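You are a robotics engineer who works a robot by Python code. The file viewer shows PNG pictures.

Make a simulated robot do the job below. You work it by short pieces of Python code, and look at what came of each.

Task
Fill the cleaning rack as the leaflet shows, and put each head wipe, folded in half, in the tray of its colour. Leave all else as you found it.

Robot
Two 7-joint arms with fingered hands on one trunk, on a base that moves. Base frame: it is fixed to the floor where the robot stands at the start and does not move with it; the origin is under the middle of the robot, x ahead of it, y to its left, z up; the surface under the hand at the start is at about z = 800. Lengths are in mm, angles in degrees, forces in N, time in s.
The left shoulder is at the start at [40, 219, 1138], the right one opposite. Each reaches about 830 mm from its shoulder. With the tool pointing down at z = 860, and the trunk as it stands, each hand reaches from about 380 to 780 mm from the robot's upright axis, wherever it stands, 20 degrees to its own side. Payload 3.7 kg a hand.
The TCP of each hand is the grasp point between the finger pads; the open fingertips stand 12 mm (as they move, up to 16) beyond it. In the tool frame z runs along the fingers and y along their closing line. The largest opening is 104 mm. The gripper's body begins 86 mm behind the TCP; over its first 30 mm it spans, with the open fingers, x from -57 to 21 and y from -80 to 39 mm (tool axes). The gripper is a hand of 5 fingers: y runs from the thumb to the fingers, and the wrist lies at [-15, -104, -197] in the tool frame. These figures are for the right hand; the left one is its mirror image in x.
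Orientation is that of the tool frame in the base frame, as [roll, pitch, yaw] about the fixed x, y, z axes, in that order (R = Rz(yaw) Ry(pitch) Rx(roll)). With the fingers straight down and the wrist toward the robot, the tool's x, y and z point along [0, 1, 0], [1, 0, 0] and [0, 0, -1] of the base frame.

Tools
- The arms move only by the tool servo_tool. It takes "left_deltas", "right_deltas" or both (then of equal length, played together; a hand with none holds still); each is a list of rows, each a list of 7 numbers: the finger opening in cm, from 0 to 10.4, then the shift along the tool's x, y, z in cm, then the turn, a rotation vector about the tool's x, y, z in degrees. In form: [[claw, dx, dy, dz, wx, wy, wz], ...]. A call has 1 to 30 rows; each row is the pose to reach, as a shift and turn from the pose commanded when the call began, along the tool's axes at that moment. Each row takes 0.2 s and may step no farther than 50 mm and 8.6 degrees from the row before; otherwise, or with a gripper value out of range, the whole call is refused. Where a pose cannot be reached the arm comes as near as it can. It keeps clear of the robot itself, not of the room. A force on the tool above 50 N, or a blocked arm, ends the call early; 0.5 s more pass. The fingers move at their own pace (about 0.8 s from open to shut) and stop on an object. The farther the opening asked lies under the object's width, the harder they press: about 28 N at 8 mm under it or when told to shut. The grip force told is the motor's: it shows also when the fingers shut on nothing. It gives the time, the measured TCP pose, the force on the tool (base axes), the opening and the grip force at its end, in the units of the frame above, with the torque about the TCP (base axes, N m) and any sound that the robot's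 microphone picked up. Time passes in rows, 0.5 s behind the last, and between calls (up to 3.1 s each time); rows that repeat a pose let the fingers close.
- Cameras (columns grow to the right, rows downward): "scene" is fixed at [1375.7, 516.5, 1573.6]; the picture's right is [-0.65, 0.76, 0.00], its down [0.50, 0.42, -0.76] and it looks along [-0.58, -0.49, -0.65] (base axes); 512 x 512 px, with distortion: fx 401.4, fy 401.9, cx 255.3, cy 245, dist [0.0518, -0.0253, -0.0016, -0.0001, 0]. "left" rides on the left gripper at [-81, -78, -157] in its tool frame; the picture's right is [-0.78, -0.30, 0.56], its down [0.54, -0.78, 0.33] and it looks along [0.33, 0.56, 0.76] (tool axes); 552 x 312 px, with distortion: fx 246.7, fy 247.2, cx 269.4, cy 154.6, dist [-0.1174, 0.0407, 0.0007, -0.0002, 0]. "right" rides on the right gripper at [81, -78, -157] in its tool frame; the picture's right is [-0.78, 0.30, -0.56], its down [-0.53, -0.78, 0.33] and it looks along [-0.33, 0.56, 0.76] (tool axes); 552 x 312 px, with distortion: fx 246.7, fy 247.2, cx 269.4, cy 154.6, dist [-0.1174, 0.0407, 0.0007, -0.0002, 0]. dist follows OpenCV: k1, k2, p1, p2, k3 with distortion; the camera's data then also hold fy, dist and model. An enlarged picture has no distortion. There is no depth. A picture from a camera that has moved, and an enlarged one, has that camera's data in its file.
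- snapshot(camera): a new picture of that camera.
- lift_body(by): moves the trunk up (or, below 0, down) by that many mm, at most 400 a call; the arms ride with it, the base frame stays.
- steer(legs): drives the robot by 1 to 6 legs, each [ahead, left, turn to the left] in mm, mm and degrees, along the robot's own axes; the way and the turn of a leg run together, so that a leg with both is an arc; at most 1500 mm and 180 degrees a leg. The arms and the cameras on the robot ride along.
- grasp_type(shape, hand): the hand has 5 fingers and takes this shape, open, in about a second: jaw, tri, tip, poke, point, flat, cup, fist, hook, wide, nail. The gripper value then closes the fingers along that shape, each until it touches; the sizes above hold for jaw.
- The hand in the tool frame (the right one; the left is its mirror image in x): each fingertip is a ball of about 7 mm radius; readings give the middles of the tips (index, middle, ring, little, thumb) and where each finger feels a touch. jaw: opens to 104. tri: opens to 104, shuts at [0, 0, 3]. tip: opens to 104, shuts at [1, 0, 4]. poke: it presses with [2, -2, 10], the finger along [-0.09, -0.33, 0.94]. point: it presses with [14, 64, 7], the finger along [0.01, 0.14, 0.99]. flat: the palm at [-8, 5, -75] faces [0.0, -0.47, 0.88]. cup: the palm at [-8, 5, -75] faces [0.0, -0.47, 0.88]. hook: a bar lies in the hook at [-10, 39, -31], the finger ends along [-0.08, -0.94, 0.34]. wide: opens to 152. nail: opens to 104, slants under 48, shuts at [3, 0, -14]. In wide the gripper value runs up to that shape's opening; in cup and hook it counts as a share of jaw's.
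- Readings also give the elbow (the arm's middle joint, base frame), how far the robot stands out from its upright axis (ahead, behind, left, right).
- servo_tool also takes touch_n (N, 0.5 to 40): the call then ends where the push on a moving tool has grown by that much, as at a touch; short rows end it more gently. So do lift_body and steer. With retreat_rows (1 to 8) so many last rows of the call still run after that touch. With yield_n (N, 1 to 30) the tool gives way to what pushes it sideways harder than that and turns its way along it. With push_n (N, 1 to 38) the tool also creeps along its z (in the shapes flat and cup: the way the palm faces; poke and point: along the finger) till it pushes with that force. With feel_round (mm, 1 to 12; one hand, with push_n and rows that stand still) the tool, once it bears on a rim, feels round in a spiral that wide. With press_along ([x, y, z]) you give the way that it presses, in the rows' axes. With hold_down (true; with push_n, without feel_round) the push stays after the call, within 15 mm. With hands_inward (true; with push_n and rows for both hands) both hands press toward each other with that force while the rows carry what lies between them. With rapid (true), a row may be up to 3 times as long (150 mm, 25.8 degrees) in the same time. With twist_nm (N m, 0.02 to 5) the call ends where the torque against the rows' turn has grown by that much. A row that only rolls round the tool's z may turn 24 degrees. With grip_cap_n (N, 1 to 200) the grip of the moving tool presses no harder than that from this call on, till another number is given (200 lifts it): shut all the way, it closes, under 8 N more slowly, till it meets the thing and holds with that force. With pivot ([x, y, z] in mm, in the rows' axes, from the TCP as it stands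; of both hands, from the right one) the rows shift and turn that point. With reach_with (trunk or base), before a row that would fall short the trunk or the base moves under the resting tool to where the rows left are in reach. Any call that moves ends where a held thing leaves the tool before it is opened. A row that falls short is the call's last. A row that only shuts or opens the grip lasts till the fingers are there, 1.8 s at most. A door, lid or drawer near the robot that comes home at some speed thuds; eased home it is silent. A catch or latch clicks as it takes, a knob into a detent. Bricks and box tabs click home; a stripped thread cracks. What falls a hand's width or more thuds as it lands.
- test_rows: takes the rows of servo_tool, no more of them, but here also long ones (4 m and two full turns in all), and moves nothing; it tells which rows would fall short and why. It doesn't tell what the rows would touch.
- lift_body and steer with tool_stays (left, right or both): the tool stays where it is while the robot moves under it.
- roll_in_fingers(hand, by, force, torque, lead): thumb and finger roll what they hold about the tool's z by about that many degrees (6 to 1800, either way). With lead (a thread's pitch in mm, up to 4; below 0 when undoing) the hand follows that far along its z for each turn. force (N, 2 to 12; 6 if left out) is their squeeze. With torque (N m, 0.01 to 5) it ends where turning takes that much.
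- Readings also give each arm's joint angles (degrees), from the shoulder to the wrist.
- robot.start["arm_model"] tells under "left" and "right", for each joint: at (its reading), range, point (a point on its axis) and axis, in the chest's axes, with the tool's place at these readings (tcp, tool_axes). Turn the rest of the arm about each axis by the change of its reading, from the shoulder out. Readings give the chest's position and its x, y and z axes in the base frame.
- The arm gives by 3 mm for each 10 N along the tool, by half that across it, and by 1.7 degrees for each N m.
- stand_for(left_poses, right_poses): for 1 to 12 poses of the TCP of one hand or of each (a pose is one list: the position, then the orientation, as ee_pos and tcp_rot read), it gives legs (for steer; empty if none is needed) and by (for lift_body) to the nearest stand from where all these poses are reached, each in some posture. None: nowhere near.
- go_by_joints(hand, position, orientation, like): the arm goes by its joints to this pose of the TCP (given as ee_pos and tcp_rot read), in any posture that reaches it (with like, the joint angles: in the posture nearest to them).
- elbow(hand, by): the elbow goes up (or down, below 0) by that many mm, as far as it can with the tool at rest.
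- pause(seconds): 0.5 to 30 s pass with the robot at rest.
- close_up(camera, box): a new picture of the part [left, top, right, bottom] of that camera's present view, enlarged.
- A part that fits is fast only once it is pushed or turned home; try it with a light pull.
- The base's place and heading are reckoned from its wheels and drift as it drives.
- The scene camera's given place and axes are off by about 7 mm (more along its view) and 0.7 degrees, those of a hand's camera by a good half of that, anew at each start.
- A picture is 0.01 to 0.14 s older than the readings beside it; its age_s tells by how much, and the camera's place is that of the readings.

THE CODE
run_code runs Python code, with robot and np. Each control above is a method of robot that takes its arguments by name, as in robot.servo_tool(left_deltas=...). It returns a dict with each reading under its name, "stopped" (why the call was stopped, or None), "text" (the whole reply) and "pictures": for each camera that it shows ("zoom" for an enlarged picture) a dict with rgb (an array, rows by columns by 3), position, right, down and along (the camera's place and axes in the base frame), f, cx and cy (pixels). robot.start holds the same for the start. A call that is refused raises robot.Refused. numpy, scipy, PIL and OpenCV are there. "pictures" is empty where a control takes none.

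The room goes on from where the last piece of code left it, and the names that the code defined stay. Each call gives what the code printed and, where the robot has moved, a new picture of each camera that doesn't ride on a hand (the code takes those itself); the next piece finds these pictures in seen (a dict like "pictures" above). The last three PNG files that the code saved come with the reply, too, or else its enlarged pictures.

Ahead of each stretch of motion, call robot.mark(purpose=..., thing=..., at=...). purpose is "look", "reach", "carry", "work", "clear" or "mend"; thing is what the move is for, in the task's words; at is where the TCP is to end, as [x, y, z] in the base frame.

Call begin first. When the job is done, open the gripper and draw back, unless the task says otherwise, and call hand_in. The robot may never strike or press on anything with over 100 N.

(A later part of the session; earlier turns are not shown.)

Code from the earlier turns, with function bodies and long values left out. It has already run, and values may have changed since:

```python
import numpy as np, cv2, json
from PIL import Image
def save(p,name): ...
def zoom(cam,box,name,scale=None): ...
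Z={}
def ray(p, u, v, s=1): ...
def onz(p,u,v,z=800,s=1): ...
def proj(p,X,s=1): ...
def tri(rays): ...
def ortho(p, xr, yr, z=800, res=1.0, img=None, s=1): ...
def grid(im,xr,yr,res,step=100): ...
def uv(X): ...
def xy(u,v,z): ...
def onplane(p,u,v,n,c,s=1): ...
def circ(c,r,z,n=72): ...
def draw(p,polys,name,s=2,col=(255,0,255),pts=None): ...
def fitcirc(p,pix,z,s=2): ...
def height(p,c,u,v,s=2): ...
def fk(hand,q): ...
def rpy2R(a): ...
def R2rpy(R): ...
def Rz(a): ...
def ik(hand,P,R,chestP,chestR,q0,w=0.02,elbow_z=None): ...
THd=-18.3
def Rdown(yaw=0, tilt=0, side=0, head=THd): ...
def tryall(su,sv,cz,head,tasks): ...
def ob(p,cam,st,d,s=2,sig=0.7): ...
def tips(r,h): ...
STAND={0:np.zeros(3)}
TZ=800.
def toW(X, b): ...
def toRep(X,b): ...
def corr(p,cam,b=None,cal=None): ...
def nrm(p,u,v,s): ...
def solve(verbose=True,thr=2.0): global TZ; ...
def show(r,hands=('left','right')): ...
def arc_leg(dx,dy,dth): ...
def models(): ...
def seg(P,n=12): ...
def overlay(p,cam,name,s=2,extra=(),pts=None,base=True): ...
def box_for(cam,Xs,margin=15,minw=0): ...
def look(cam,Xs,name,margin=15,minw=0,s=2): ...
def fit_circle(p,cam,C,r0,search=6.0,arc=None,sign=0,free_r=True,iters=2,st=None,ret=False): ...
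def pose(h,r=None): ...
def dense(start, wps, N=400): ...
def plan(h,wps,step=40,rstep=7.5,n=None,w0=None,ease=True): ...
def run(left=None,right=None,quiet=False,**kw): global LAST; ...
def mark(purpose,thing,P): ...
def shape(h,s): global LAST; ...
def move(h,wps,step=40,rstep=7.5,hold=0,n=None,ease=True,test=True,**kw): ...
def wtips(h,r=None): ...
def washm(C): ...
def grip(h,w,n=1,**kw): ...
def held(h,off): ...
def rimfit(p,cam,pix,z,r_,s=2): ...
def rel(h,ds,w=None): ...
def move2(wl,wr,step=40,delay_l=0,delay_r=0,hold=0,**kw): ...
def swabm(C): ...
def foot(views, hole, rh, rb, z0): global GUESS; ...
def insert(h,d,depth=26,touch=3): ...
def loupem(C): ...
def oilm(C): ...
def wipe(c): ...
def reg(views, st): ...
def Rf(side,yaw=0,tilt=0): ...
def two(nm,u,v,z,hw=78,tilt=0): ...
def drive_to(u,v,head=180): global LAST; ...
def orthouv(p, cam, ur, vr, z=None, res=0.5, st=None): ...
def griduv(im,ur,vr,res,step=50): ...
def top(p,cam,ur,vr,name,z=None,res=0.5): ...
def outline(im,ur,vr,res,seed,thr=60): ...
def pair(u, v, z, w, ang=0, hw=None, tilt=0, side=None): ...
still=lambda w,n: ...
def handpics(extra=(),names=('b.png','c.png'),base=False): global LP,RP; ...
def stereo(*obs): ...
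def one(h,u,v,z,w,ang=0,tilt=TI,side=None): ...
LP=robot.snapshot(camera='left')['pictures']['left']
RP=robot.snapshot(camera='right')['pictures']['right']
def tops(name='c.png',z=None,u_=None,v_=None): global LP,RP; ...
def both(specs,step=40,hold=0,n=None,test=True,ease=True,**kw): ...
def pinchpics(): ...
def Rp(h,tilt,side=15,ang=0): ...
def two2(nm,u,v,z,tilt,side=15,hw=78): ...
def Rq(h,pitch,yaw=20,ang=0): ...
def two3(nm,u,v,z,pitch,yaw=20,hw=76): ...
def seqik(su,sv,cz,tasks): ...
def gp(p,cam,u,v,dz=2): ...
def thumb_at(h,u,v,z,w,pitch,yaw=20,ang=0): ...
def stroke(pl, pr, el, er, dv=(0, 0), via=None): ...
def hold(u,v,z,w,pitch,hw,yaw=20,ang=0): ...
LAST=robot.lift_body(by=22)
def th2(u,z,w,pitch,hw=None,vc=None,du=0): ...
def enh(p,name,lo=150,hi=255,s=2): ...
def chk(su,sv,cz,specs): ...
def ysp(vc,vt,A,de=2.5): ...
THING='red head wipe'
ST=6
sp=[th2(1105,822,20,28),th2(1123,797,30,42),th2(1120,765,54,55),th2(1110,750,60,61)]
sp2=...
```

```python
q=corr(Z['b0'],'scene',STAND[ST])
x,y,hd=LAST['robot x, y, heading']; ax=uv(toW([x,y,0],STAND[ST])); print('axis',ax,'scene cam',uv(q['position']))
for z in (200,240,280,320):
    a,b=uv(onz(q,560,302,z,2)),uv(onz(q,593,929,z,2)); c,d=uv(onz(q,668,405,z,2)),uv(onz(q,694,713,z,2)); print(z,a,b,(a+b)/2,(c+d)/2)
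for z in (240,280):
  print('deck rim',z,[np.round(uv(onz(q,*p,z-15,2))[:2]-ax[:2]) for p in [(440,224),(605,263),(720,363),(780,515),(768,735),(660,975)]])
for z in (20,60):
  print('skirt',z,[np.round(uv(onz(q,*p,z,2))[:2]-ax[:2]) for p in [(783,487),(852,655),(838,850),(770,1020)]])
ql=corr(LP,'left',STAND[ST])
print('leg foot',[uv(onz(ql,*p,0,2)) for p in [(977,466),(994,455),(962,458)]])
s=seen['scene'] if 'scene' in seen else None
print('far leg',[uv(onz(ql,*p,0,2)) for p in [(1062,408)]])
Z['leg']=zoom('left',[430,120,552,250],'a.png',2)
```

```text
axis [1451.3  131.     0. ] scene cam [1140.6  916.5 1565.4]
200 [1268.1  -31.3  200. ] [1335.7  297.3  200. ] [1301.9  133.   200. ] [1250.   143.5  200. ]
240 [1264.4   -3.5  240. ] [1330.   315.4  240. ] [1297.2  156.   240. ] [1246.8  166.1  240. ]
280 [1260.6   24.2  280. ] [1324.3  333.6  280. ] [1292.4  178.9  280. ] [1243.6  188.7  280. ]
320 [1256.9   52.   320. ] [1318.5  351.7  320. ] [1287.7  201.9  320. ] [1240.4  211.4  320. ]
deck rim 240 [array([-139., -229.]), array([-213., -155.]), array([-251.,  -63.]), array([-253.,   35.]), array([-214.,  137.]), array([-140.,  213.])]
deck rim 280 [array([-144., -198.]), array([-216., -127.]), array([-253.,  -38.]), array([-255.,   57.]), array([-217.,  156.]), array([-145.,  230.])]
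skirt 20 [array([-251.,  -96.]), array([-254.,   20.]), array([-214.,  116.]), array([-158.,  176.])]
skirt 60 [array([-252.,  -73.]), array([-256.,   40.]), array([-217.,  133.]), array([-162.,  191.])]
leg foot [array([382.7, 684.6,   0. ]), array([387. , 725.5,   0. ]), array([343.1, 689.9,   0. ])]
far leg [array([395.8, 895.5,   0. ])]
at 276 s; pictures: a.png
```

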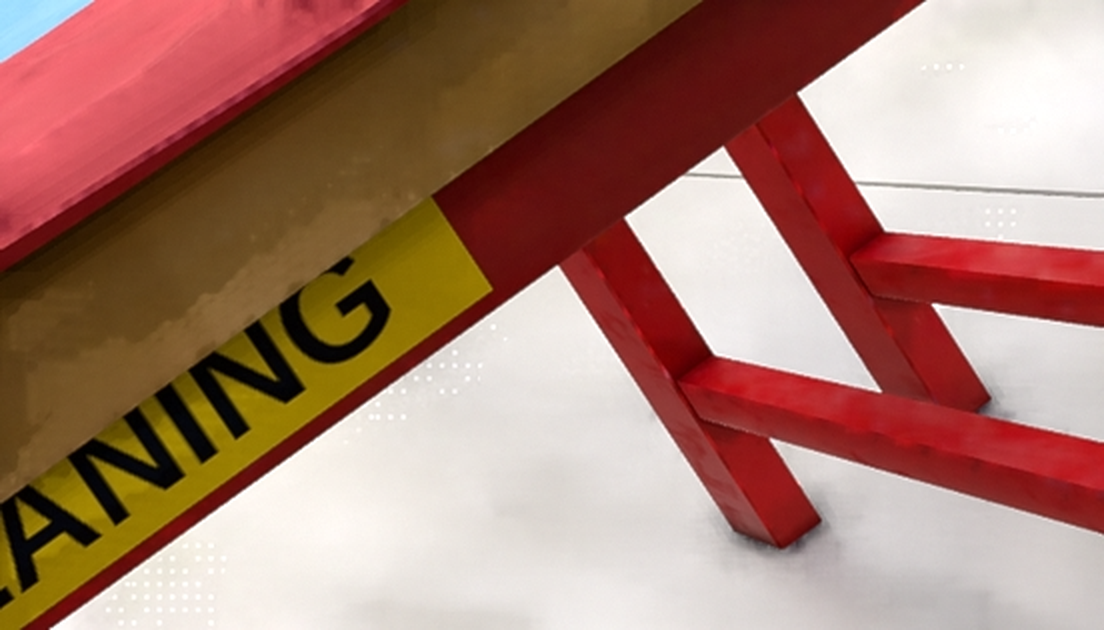

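```python
def allpics():
    out=[]
    def walk(n,o,d=0):
        if isinstance(o,dict):
            if 'rgb' in o and 'along' in o: out.append((n,o))
            elif d<3:
                for k,v in list(o.items()): walk(f'{n}.{k}',v,d+1)
        elif isinstance(o,(list,tuple)) and d<3 and len(o)<50:
            for i,v in enumerate(o): walk(f'{n}[{i}]',v,d+1)
    for k,v in list(globals().items()):
        if not k.startswith('__'): walk(k,v)
    walk('start',robot.start)
    return out
T=xy(1020,880,950); res=[]
for n,p in allpics():
    d=T-np.array(p['position']); z=d@np.array(p['along'])
    if z>50:
        x=p['cx']+p['f']*(d@np.array(p['right']))/z; y=p['cy']+p['f']*(d@np.array(p['down']))/z
        h,w=np.asarray(p['rgb']).shape[:2]
        if -60<x<w+60 and -60<y<h+60: res.append((n,p)); print(n,uv(np.array(p['position'])),round(x),round(y))
print(len(allpics()))
if res:
    for (n,p),nm in zip(res[:3],'abc'):
        im=Image.fromarray(np.asarray(p['rgb']).astype(np.uint8)); im.resize((im.width*2,im.height*2),Image.LANCZOS).save(nm+'.png')
```

```text
Z.l1 [ 334.8  221.2 1181.9] 250 75
L0 [ 334.8  221.2 1181.9] 130 39
L1 [ 500.2  425.6 1252.2] 144 132
p [ 334.8  221.2 1181.9] 250 75
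L2 [ 512.5  434.7 1308.2] 166 141
L3 [   77.7 -1891.3  1306.3] -57 294
R4 [1352.8 -474.7 1306.9] 530 316
start.pictures.left [ 334.8  221.2 1181.9] 130 39
116
at 276 s; pictures: a.png, b.png, c.png
```

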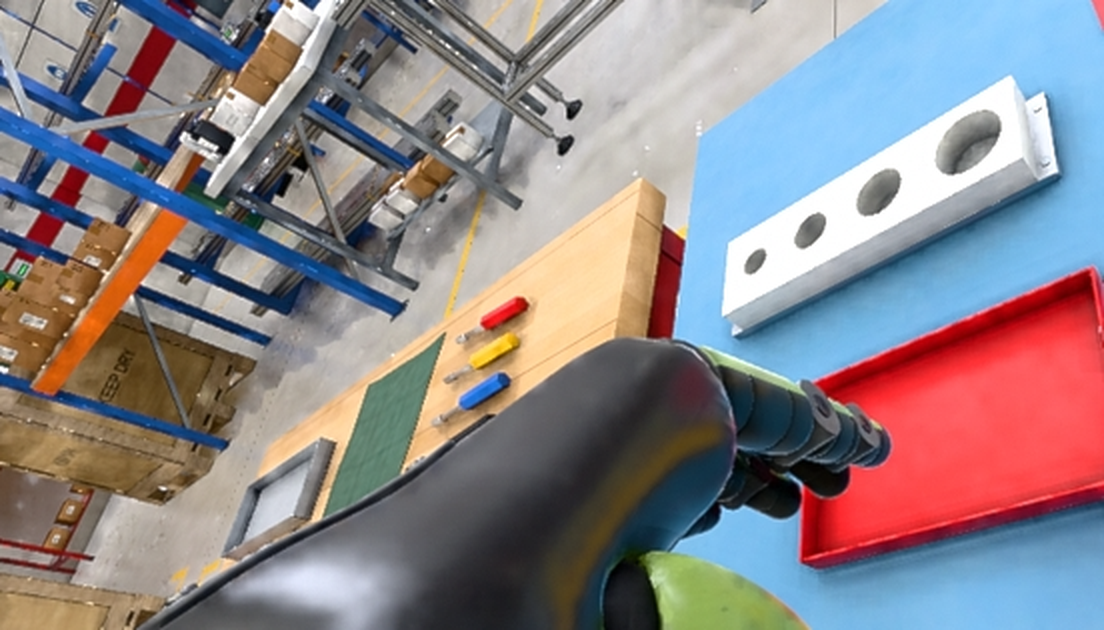

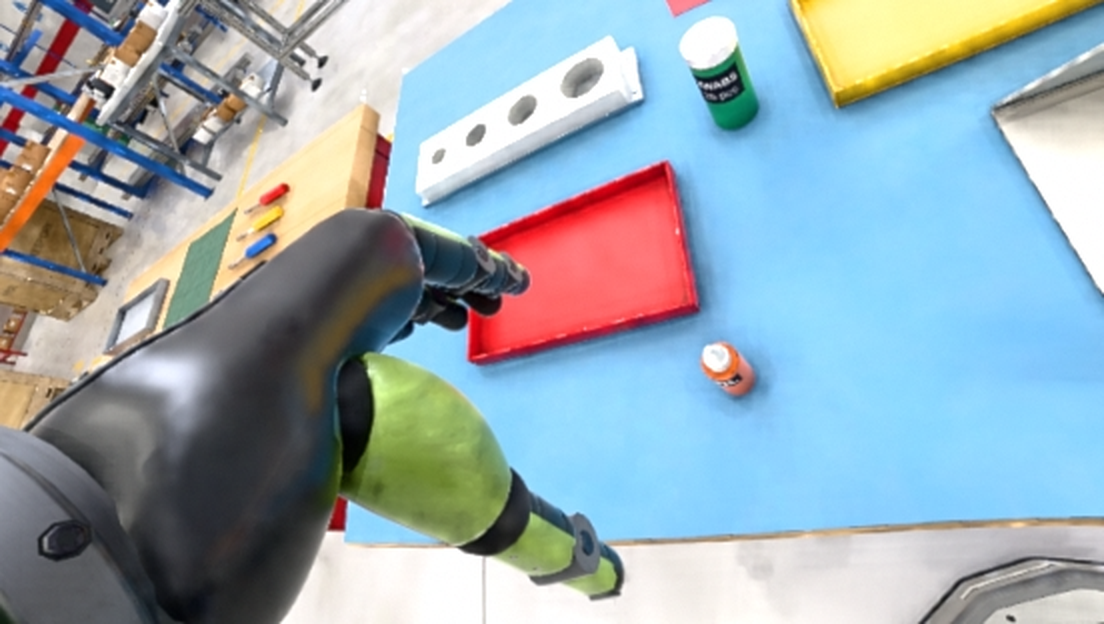

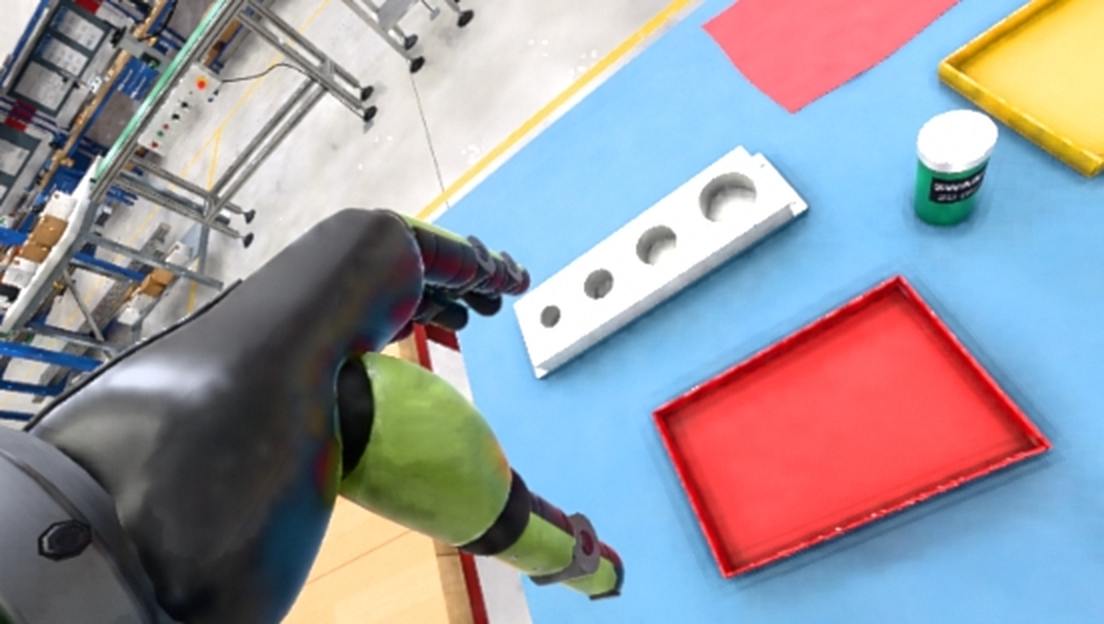

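```python
def segdist(a,b,c,d,n=30):
    A=a+np.linspace(0,1,n)[:,None]*(b-a); C=c+np.linspace(0,1,n)[:,None]*(d-c)
    return np.min(np.linalg.norm(A[:,None]-C[None],axis=2))
OBS={'nozzle':(xy(786,377,925),xy(786,377,960),5),'cap':(xy(786,377,900),xy(786,377,920),16),'body':(xy(786,377,810),xy(786,377,885),32),'swabs':(xy(787,457,810),xy(787,457,885),27),'oil':(xy(788,592,810),xy(788,592,880),14)}
def clear(su,sv,cz,specs,q=None):
    cp=xy(su,sv,cz); cR=Rz(THd+180); q=q or {'left':np.array([76,30,-80,88,22,-42,60.]),'right':np.array([82,36,-90,90,27,-36,60.])}
    for nm,sp in specs:
        s=f'{nm:5s}'
        for h,(P,R,w) in zip(('left','right'),sp):
            q[h],e,er,pts=ik(h,P,R,cp,cR,q[h]); sx=-1 if h=='left' else 1
            cam=P+R@np.array([81*sx,-78,-157.]); al=R@np.array([-0.33*sx,.56,.76])
            parts={'cam':(cam,cam-al*25,25),'fore':(pts[3],pts[5],55),'wrist':(pts[5],P+R@np.array([-15*sx,-35,-110.]),48),'mount':(cam-al*15,P+R@np.array([-15*sx,-70,-150.]),15)}
            best=min((segdist(a,b,c,d)-r1-r2,k,o) for k,(a,b,r1) in parts.items() for o,(c,d,r2) in OBS.items())
            s+=f' | {h[0]} e{e:.0f} q{np.round(q[h]).astype(int)} clr {best[0]:.0f} {best[1]}-{best[2]} el{np.round(uv(pts[3])).astype(int)}'
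        print(s)
vt=425
for pf,yf in [(8,20),(8,25),(12,25),(3,20)]:
    print(pf,yf)
    clear(1303,418,1151,[('hang',hold(615,vt,1030,0,35,71)),('t',hold(618,vt,990,0,33,71)),('m',hold(570,vt,938,0,27,71)),('B',hold(530,vt,893,0,22,71)),('f',hold(558,vt,863,0,(22+pf)/2,71,yf)),('C',hold(586,vt,830,0,pf,71,yf)),('w1',hold(600,vt,855,0,pf,71,yf)),('w2',hold(620,vt,900,0,pf+5,71,yf)),('w3',hold(650,vt,990,0,20,71,yf))])
```

```text
8 20
hang  | l e0 q[ 80  31 -79  86  27 -40  58] clr 124 cam-nozzle el[ 988   51 1108] | r e0 q[ 85  34 -86  86  28 -37  63] clr 151 cam-nozzle el[ 992  797 1129]
t     | l e0 q[ 77  31 -80  85  25 -39  59] clr 89 cam-nozzle el[ 990   53 1091] | r e0 q[ 81  33 -87  85  25 -36  64] clr 122 cam-nozzle el[ 992  795 1112]
m     | l e0 q[ 78  22 -85  63  39 -30  46] clr 69 cam-nozzle el[ 969  101 1092] | r e0 q[ 82  24 -93  64  41 -26  52] clr 104 cam-nozzle el[ 969  745 1112]
B     | l e0 q[ 75   7 -78  32  65 -25  11] clr 74 cam-nozzle el[ 957  179 1077] | r e0 q[ 77   9 -84  34  70 -23  11] clr 103 fore-oil el[ 957  670 1083]
f     | l e0 q[ 74   9 -80  38  62 -31  16] clr 58 cam-nozzle el[ 960  168 1071] | r e0 q[ 76  11 -86  39  68 -29  16] clr 89 cam-nozzle el[ 959  680 1079]
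C     | l e0 q[ 73  10 -82  40  63 -37  17] clr 42 cam-nozzle el[ 962  166 1063] | r e0 q[ 75  12 -88  41  68 -35  18] clr 68 cam-swabs el[ 961  682 1072]
w1    | l e0 q[ 75  14 -82  51  59 -41  25] clr 46 cam-nozzle el[ 963  139 1073] | r e0 q[ 77  17 -89  52  64 -38  26] clr 75 cam-nozzle el[ 963  708 1085]
w2    | l e0 q[ 76  22 -81  68  49 -45  37] clr 54 cam-nozzle el[ 973   97 1080] | r e0 q[ 79  25 -87  69  53 -41  39] clr 86 cam-nozzle el[ 974  750 1097]
w3    | l e0 q[ 79  30 -77  86  43 -52  46] clr 102 wrist-nozzle el[ 985   57 1105] | r e0 q[ 84  33 -83  87  46 -49  48] clr 144 cam-nozzle el[ 989  791 1124]
8 25
hang  | l e0 q[ 80  31 -79  86  27 -40  58] clr 124 cam-nozzle el[ 988   51 1108] | r e0 q[ 85  34 -86  86  28 -37  63] clr 151 cam-nozzle el[ 992  797 1129]
t     | l e0 q[ 77  31 -80  85  25 -39  59] clr 89 cam-nozzle el[ 990   53 1091] | r e0 q[ 81  33 -87  85  25 -36  64] clr 122 cam-nozzle el[ 992  795 1112]
m     | l e0 q[ 78  22 -85  63  39 -30  46] clr 69 cam-nozzle el[ 969  101 1092] | r e0 q[ 82  24 -93  64  41 -26  52] clr 104 cam-nozzle el[ 969  745 1112]
B     | l e0 q[ 75   7 -78  32  65 -25  11] clr 74 cam-nozzle el[ 957  179 1077] | r e0 q[ 77   9 -84  34  70 -23  11] clr 103 fore-oil el[ 957  670 1083]
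f     | l e0 q[ 74   9 -76  34  72 -31   0] clr 54 cam-nozzle el[ 960  171 1068] | r e0 q[ 75  11 -82  36  78 -29   0] clr 90 cam-swabs el[ 960  677 1075]
C     | l e0 q[ 73   9 -79  37  70 -36   5] clr 36 cam-nozzle el[ 962  168 1061] | r e0 q[ 74  11 -85  39  76 -34   4] clr 66 cam-swabs el[ 962  680 1069]
w1    | l e0 q[ 74  14 -80  49  65 -40  14] clr 42 cam-nozzle el[ 964  139 1070] | r e0 q[ 77  17 -86  50  70 -37  14] clr 79 cam-swabs el[ 964  709 1082]
w2    | l e0 q[ 75  23 -79  67  55 -42  27] clr 52 cam-nozzle el[ 974   95 1078] | r e0 q[ 78  25 -85  67  59 -39  28] clr 93 cam-nozzle el[ 975  753 1093]
w3    | l e0 q[ 78  31 -75  85  49 -49  37] clr 106 wrist-nozzle el[ 987   54 1100] | r e0 q[ 82  33 -80  85  52 -45  38] clr 151 cam-nozzle el[ 992  795 1118]
12 25
hang  | l e0 q[ 80  31 -79  86  27 -40  58] clr 124 cam-nozzle el[ 988   51 1108] | r e0 q[ 85  34 -86  86  28 -37  63] clr 151 cam-nozzle el[ 992  797 1129]
t     | l e0 q[ 77  31 -80  85  25 -39  59] clr 89 cam-nozzle el[ 990   53 1091] | r e0 q[ 81  33 -87  85  25 -36  64] clr 122 cam-nozzle el[ 992  795 1112]
m     | l e0 q[ 78  22 -85  63  39 -30  46] clr 69 cam-nozzle el[ 969  101 1092] | r e0 q[ 82  24 -93  64  41 -26  52] clr 104 cam-nozzle el[ 969  745 1112]
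B     | l e0 q[ 75   7 -78  32  65 -25  11] clr 74 cam-nozzle el[ 957  179 1077] | r e0 q[ 77   9 -84  34  70 -23  11] clr 103 fore-oil el[ 957  670 1083]
f     | l e0 q[ 73  10 -78  37  70 -29   3] clr 48 cam-nozzle el[ 962  161 1065] | r e0 q[ 75  12 -83  39  76 -27   3] clr 84 cam-swabs el[ 962  686 1072]
C     | l e0 q[ 71  12 -80  43  65 -32  11] clr 23 cam-nozzle el[ 967  150 1055] | r e0 q[ 73  15 -86  44  71 -30  11] clr 55 cam-swabs el[ 966  698 1064]
w1    | l e0 q[ 73  17 -81  54  60 -36  19] clr 29 cam-nozzle el[ 969  124 1064] | r e0 q[ 75  19 -87  55  65 -33  20] clr 69 cam-swabs el[ 969  723 1076]
w2    | l e0 q[ 73  25 -78  70  49 -39  31] clr 41 cam-nozzle el[ 981   85 1068] | r e0 q[ 76  27 -84  71  52 -36  32] clr 90 cam-nozzle el[ 982  762 1083]
w3    | l e0 q[ 78  31 -74  85  49 -49  37] clr 106 wrist-nozzle el[ 987   54 1100] | r e0 q[ 82  33 -80  85  52 -45  38] clr 151 cam-nozzle el[ 992  795 1117]
3 20
hang  | l e0 q[ 80  31 -79  86  27 -40  58] clr 124 cam-nozzle el[ 988   51 1108] | r e0 q[ 85  34 -86  86  28 -37  63] clr 151 cam-nozzle el[ 992  797 1129]
t     | l e0 q[ 77  31 -80  85  25 -39  59] clr 89 cam-nozzle el[ 990   53 1091] | r e0 q[ 81  33 -87  85  25 -36  64] clr 122 cam-nozzle el[ 992  795 1112]
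m     | l e0 q[ 78  22 -85  63  39 -30  46] clr 69 cam-nozzle el[ 969  101 1092] | r e0 q[ 82  24 -93  64  41 -26  52] clr 104 cam-nozzle el[ 969  745 1112]
B     | l e0 q[ 75   7 -78  32  65 -25  11] clr 74 cam-nozzle el[ 957  179 1077] | r e0 q[ 77   9 -84  34  70 -23  11] clr 103 fore-oil el[ 957  670 1083]
f     | l e0 q[ 75   7 -79  33  66 -34  11] clr 66 cam-nozzle el[ 957  180 1075] | r e0 q[ 77   9 -85  35  72 -32  11] clr 93 cam-nozzle el[ 957  668 1082]
C     | l e0 q[ 75   4 -79  30  69 -42   8] clr 59 cam-nozzle el[ 958  195 1071] | r e0 q[ 76   7 -86  31  75 -40   8] clr 80 cam-nozzle el[ 957  654 1077]
w1    | l e0 q[ 76  10 -81  43  65 -46  18] clr 63 cam-nozzle el[ 958  161 1079] | r e0 q[ 78  13 -87  45  71 -43  18] clr 83 cam-nozzle el[ 958  687 1090]
w2    | l e0 q[ 77  20 -81  63  56 -49  31] clr 68 cam-nozzle el[ 966  111 1089] | r e0 q[ 81  22 -87  64  60 -45  32] clr 93 cam-nozzle el[ 967  736 1105]
w3    | l e0 q[ 79  30 -75  86  43 -53  45] clr 102 wrist-nozzle el[ 985   58 1101] | r e0 q[ 83  32 -81  87  46 -49  47] clr 144 cam-nozzle el[ 989  791 1120]
at 276 s; pictures: none, as the robot has not moved
```

```python
HW=70.5
mark('carry',THING,xy(762,140+HW,1030))
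both([hold(1068,173,850,0,49,71.5,ang=0),hold(1010,172,915,0,46,HW),hold(925,163,1005,0,38,HW),hold(850,150,1028,0,35,HW),hold(762,140,1030,0,35,HW)],step=28)
handpics()
Z['r3']=look('scene',[xy(640,20,800),xy(830,20,800),xy(830,400,800),xy(640,400,800),xy(762,140,1040)],'a.png',margin=10)
```

```text
t 280.8 stopped None
left uv [ 782.5   49.  1029.6] rot [145.3, 0.0, -128.1] F [0.0, 0.2, 0.1] w 0.1 g 28.3 elb [1151.1 -260.7 1129.9] q [84.6, 32.2, -85.5, 87.1, 26.4, -39.6, 64.2]
right uv [ 780.4  189.1 1031.9] rot [144.8, 0.1, -88.0] F [0.1, -0.2, 0.6] w 0.0 g 27.7 elb [1159.6  493.1 1159. ] q [91.5, 34.3, -95.8, 87.4, 26.0, -34.3, 71.8]
  > left joints allow a turn about the tool's z of: [40.0, -130.0]
  > right joints allow a turn about the tool's z of: [140.0, -100.0]
  world left [ 763.5   68.  1029.6] err [ 1.5 -1.5 -0.4] tips [ 762.8   79.  1027.8] [ 765.2   67.7 1023.8]
  world right [ 761.5  208.2 1031.9] err [-0.5 -2.3  1.9] tips [ 763.   198.9 1029.4] [ 765.1  209.6 1025.7]
at 282 s; pictures: scene, b.png, c.png, a.png
```

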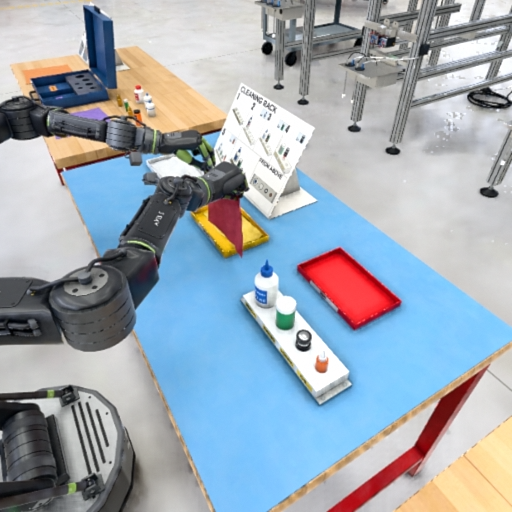

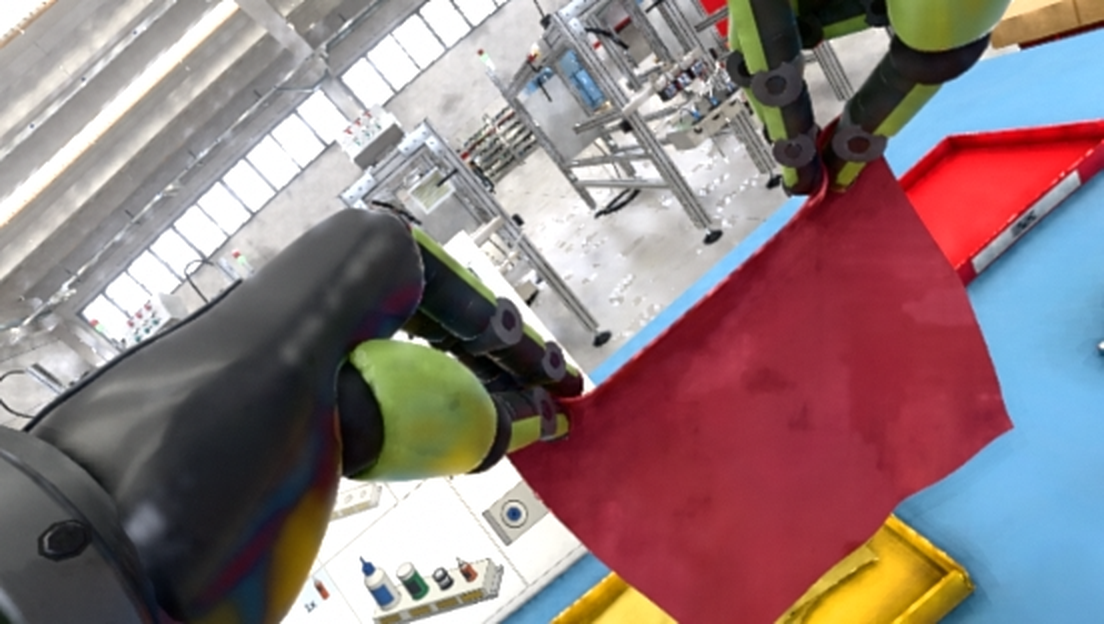

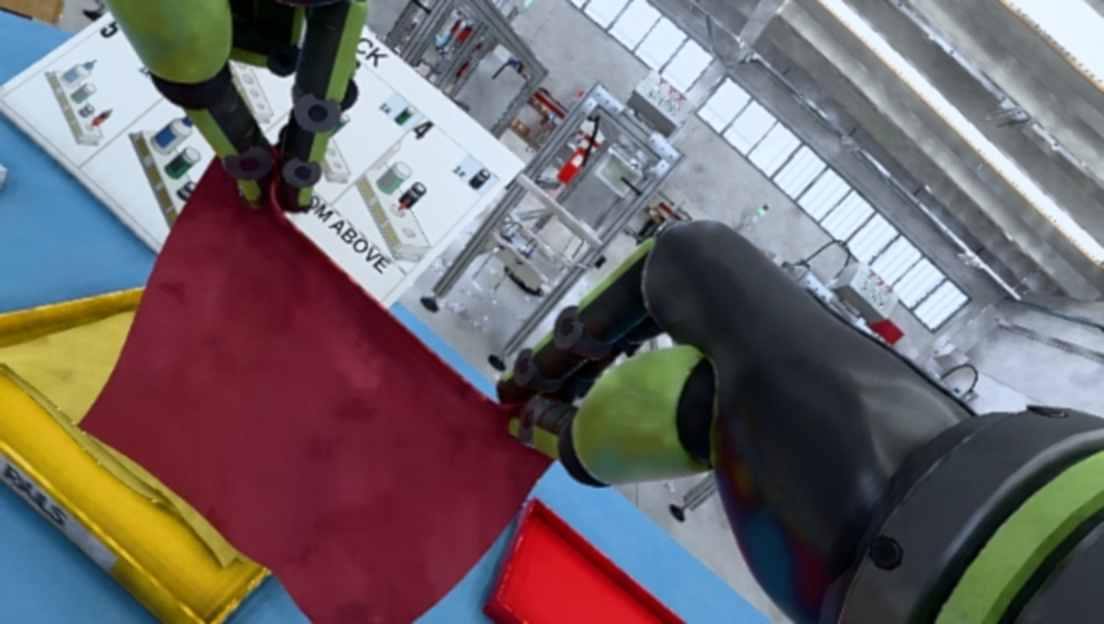

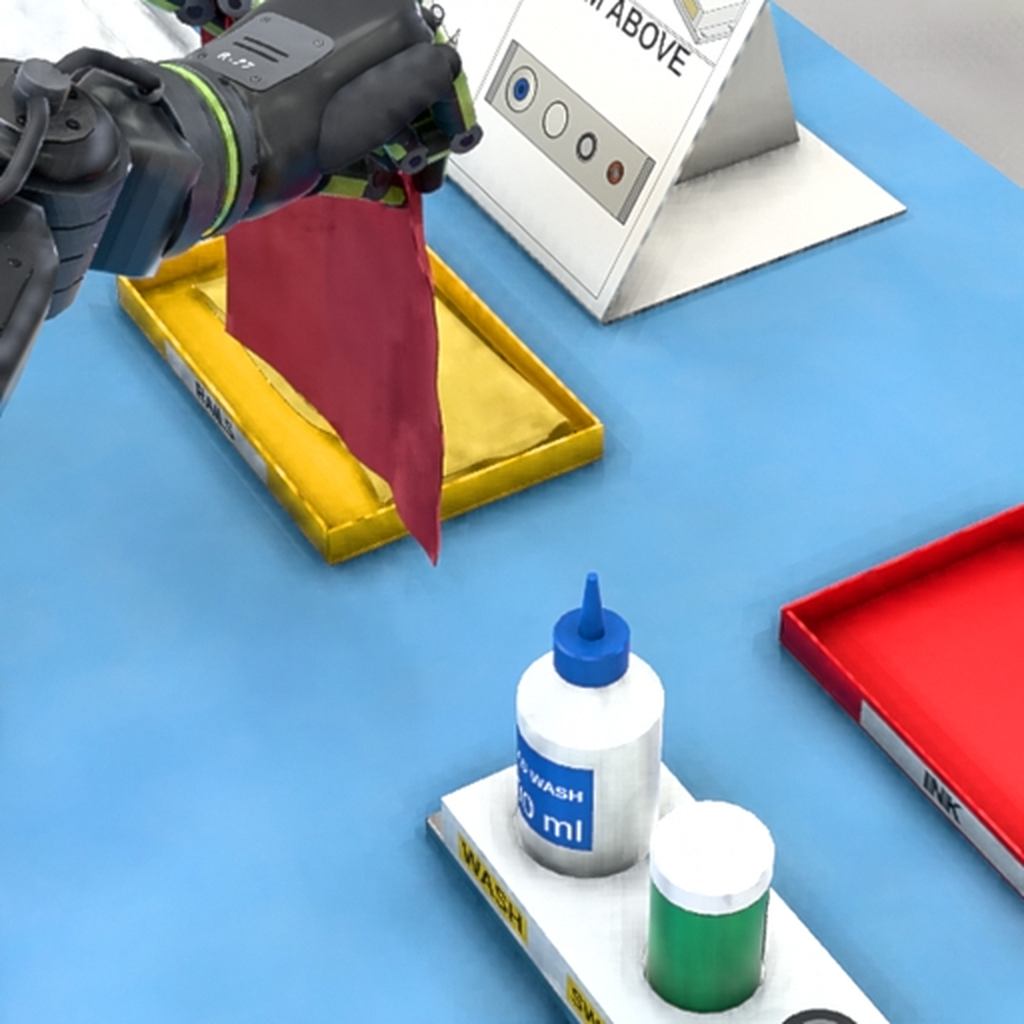

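```python
cl=stereo((RP,'right',78,427),(Z['r3'],'scene',225,330)); cr=stereo((LP,'left',1014,428),(Z['r3'],'scene',435,567)); print(cl,cr)
assert cr[0][0]<785
c=uv(toW(LAST['chest position'],STAND[ST])); print(c)
mark('carry',THING,xy(610,425+HW,1030))
drive_to(c[0]-152,c[1]+286)
STAND[7]=STAND[ST].copy(); ST=7
handpics(base=True)
Z['r4']=look('scene',[xy(490,300,800),xy(830,300,800),xy(830,550,800),xy(490,550,800),xy(610,425,1040)],'a.png',margin=10)
```

```text
(array([776.6,  45.9, 852. ]), [0.3, 0.3]) (array([770.8, 233.9, 846.5]), [0.6, 0.6])
[1447.1  128.5 1153.2]
leg [153.2007979446751, -285.3585735686153, 0.0]
t 284.5 stopped None
left uv [ 627.6  338.3 1029.7] rot [145.3, -0.1, -128.3] F [0.6, 0.1, 0.4] w 0.1 g 28.1 elb [ 998.1   26.1 1129.4] q [84.6, 32.2, -85.6, 87.0, 26.4, -39.5, 64.2]
right uv [ 628.8  477.8 1030.1] rot [144.9, 0.1, -88.1] F [-0.4, -0.7, -0.3] w 0.0 g 28.1 elb [1008.3  780.3 1160.7] q [91.5, 34.3, -95.8, 87.4, 26.0, -34.3, 71.8]
chest [1294.5  415.8 1152.8] [1374.3, -37.3, 161.5]
at 286 s; pictures: scene, b.png, c.png, a.png
```

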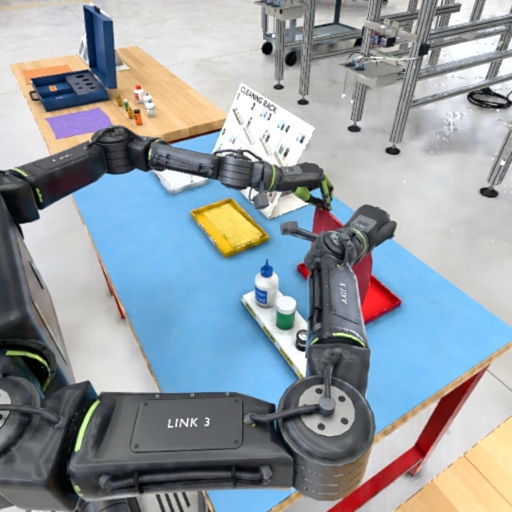

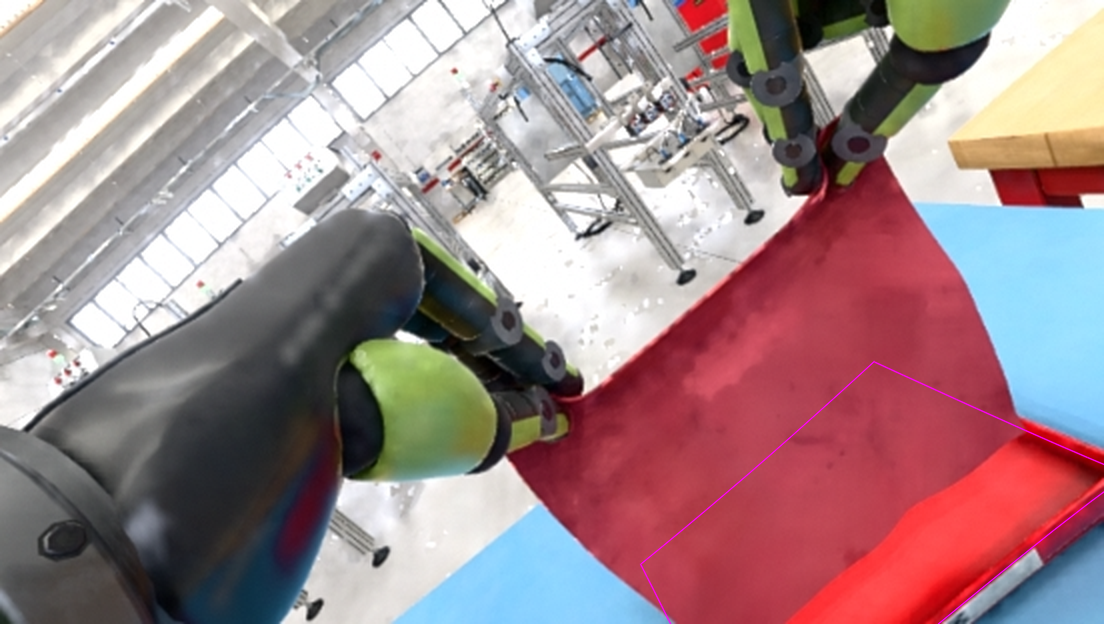

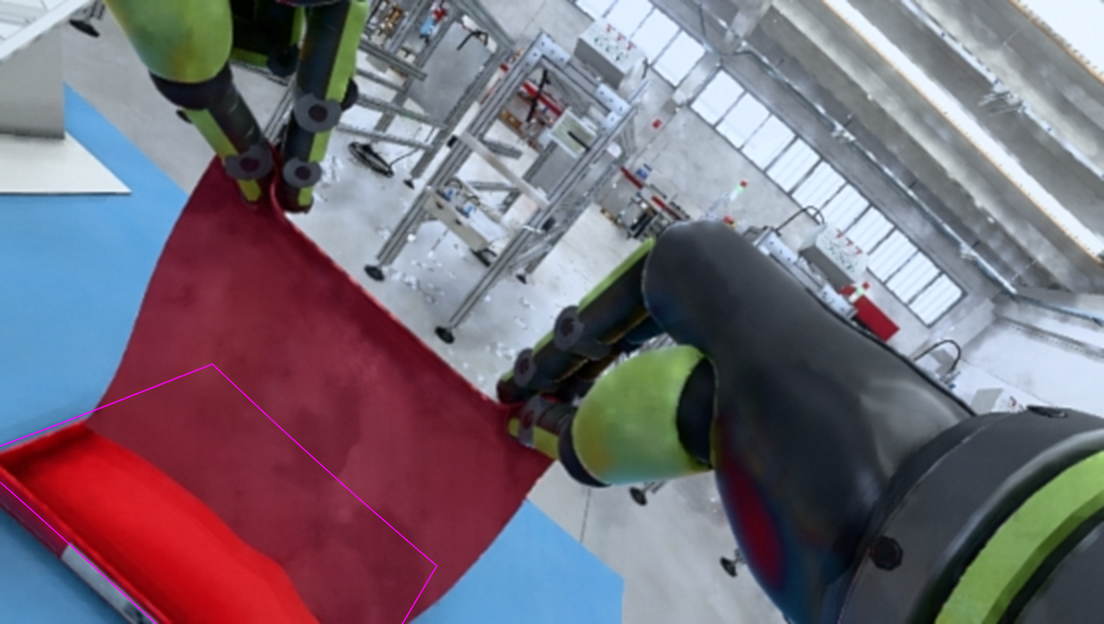

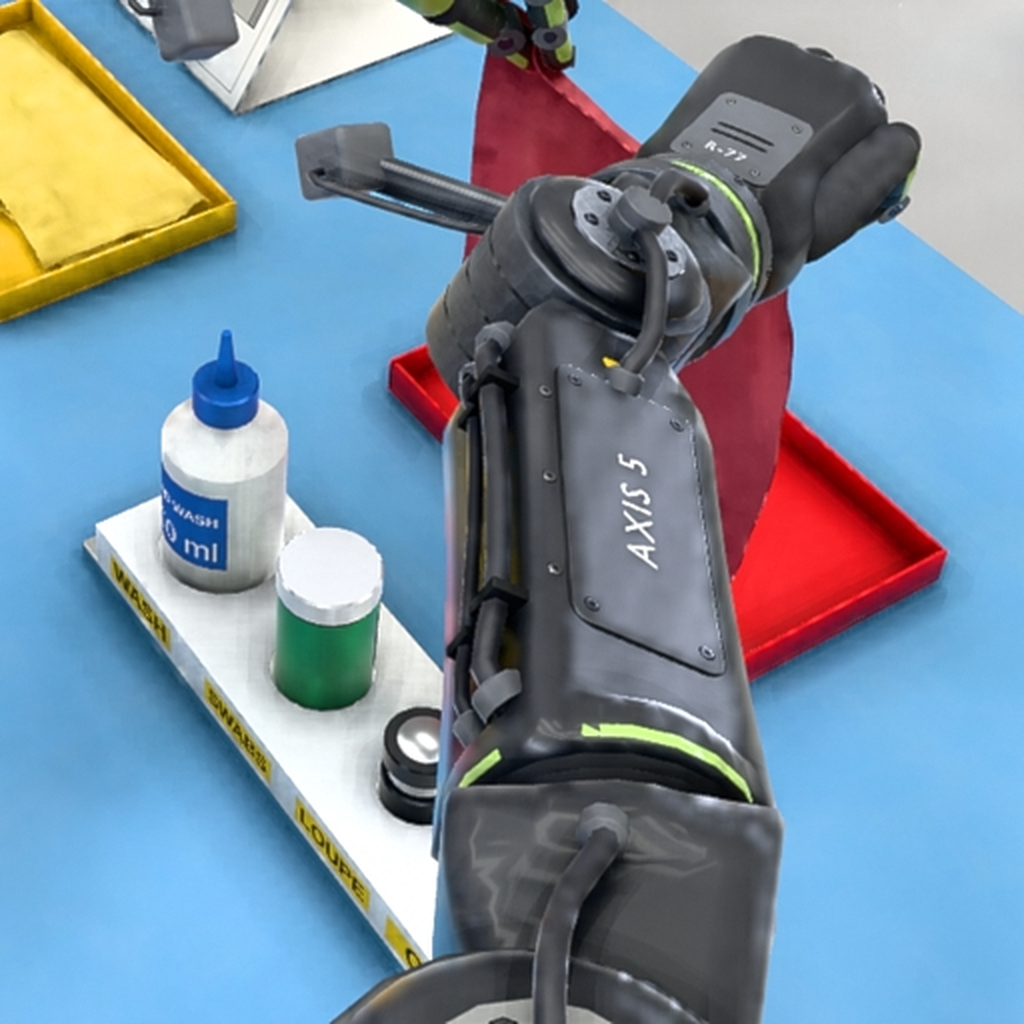

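```python
handpics(base=True)
pa=zoom('left',[440,180,552,312],'a.png',2); pb=zoom('right',[0,190,170,312],'b.png',2)
print('right rim',[gp(LP,'left',*p,dz=20) for p in [(1025,420),(1104,455)]],'front',[gp(LP,'left',*p,dz=20) for p in [(945,622),(1104,490)]])
print('left rim',[gp(RP,'right',*p,dz=20) for p in [(0,452),(85,423)]],'front',[gp(RP,'right',*p,dz=20) for p in [(0,472),(165,622)]])
print('scene',gp(Z['r4'],'scene',390,358,dz=20),gp(Z['r4'],'scene',947,553,dz=20))
print([uv(pose(h)[0]) for h in ('left','right')])
```

```text
right rim [array([604.3, 544.8, 819.4]), array([637.5, 542.6, 819.4])] front [array([646.2, 428.7, 819.4]), array([646.9, 525.3, 819.4])]
left rim [array([634. , 312.2, 819.4]), array([596.8, 315.7, 819.4])] front [array([639.9, 322.7, 819.4]), array([642.1, 434.7, 819.4])]
scene [642.7 307.7 819.4] [502.9 543.4 819.4]
[array([ 608.9,  357.5, 1029.7]), array([ 610.2,  497. , 1030.1])]
at 286 s; pictures: c.png, a.png, b.png
```

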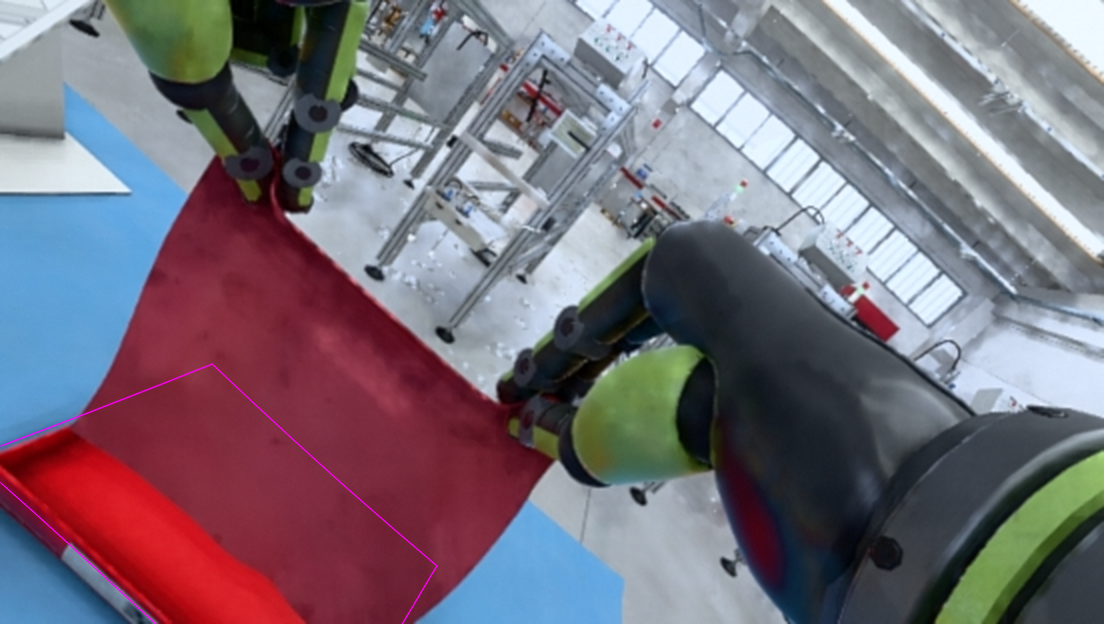

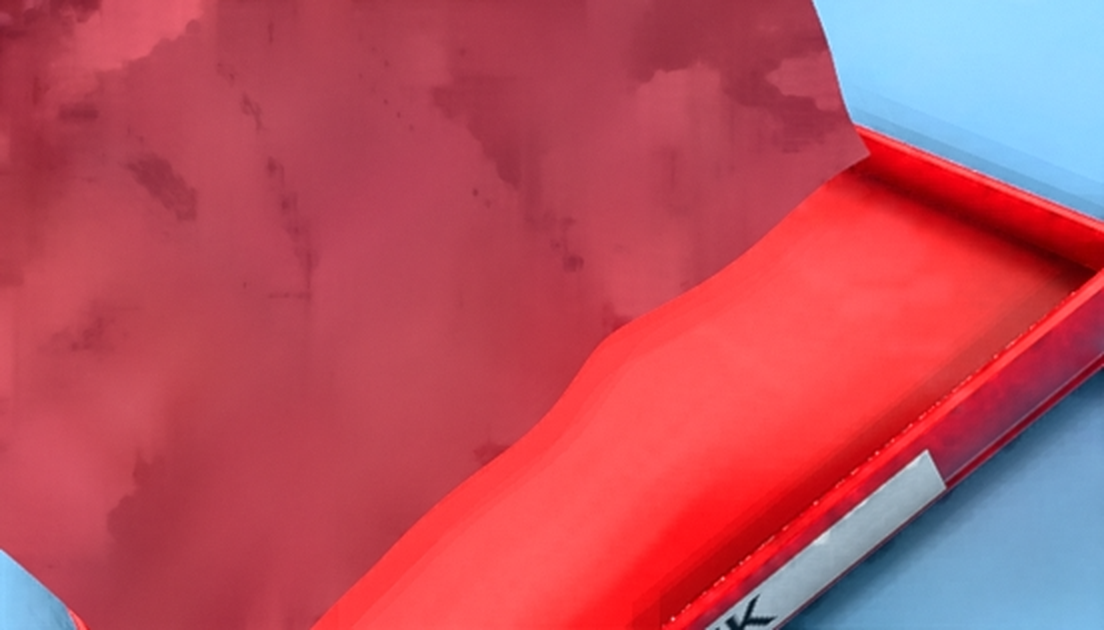

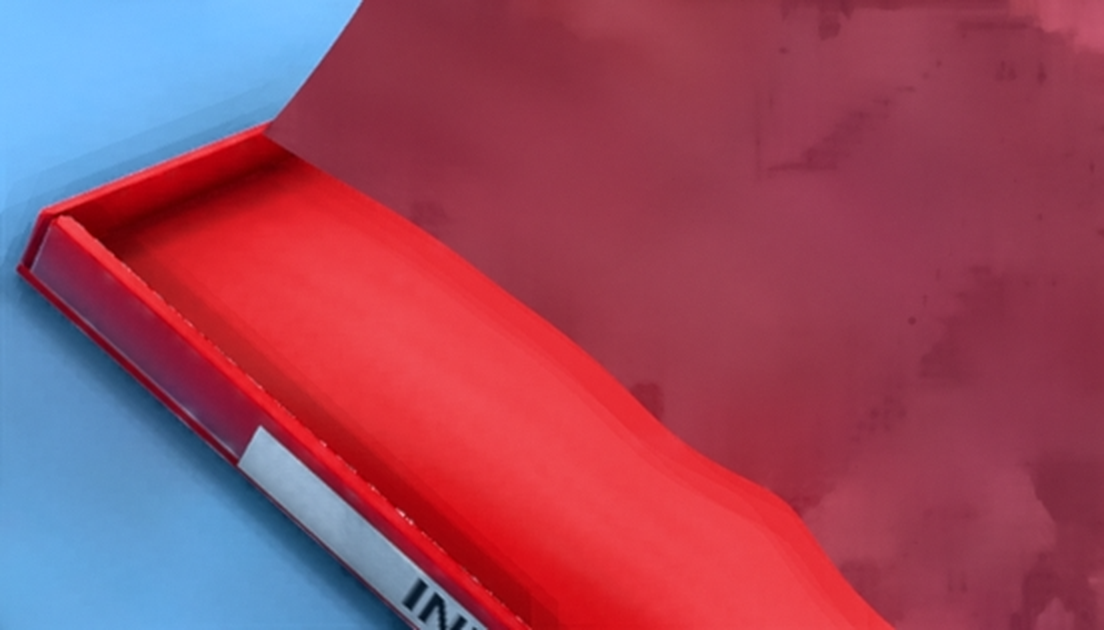

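```python
VT=427
mark('work',THING,xy(529,VT+HW,893))
both([hold(615,VT,1008,0,35,HW),hold(615,VT,992,0,35,HW),hold(607,VT,979,0,33,HW),hold(568,VT,938,0,28,HW),hold(529,VT,893,0,24,HW)],step=14)
ur=(480,670); vr=(295,565)
tops('c.png',z=TZ+5)
overlay(LP,'left','a.png',base=False); overlay(RP,'right','b.png',base=False)
```

```text
t 289.6 stopped None
left uv [547.2 335.6 892.1] rot [156.0, 0.1, -128.3] F [1.3, 1.0, -0.1] w 0.1 g 27.7 elb [ 966.3  132.4 1104.7] q [81.8, 11.8, -100.8, 42.1, 61.0, -17.8, 36.8]
right uv [544.  478.  894.8] rot [155.6, 0.1, -88.6] F [-0.9, -1.2, 0.1] w 0.0 g 28.0 elb [ 963.7  654.7 1137.1] q [88.7, 9.7, -123.1, 40.5, 77.3, -8.5, 40.9]
  > left joints allow a turn about the tool's z of: [0.0, 0.0]
  > right joints allow a turn about the tool's z of: [0.0, 0.0]
  world left [528.5 354.9 892.1] err [-0.5 -1.6 -0.9] tips [528.2 365.7 889.5] [531.2 354.2 886.7]
  world right [525.5 497.3 894.8] err [-3.5 -0.2  1.8] tips [526.7 488.  891. ] [530.  499.  889.4]
at 291 s; pictures: scene, c.png, a.png, b.png
```

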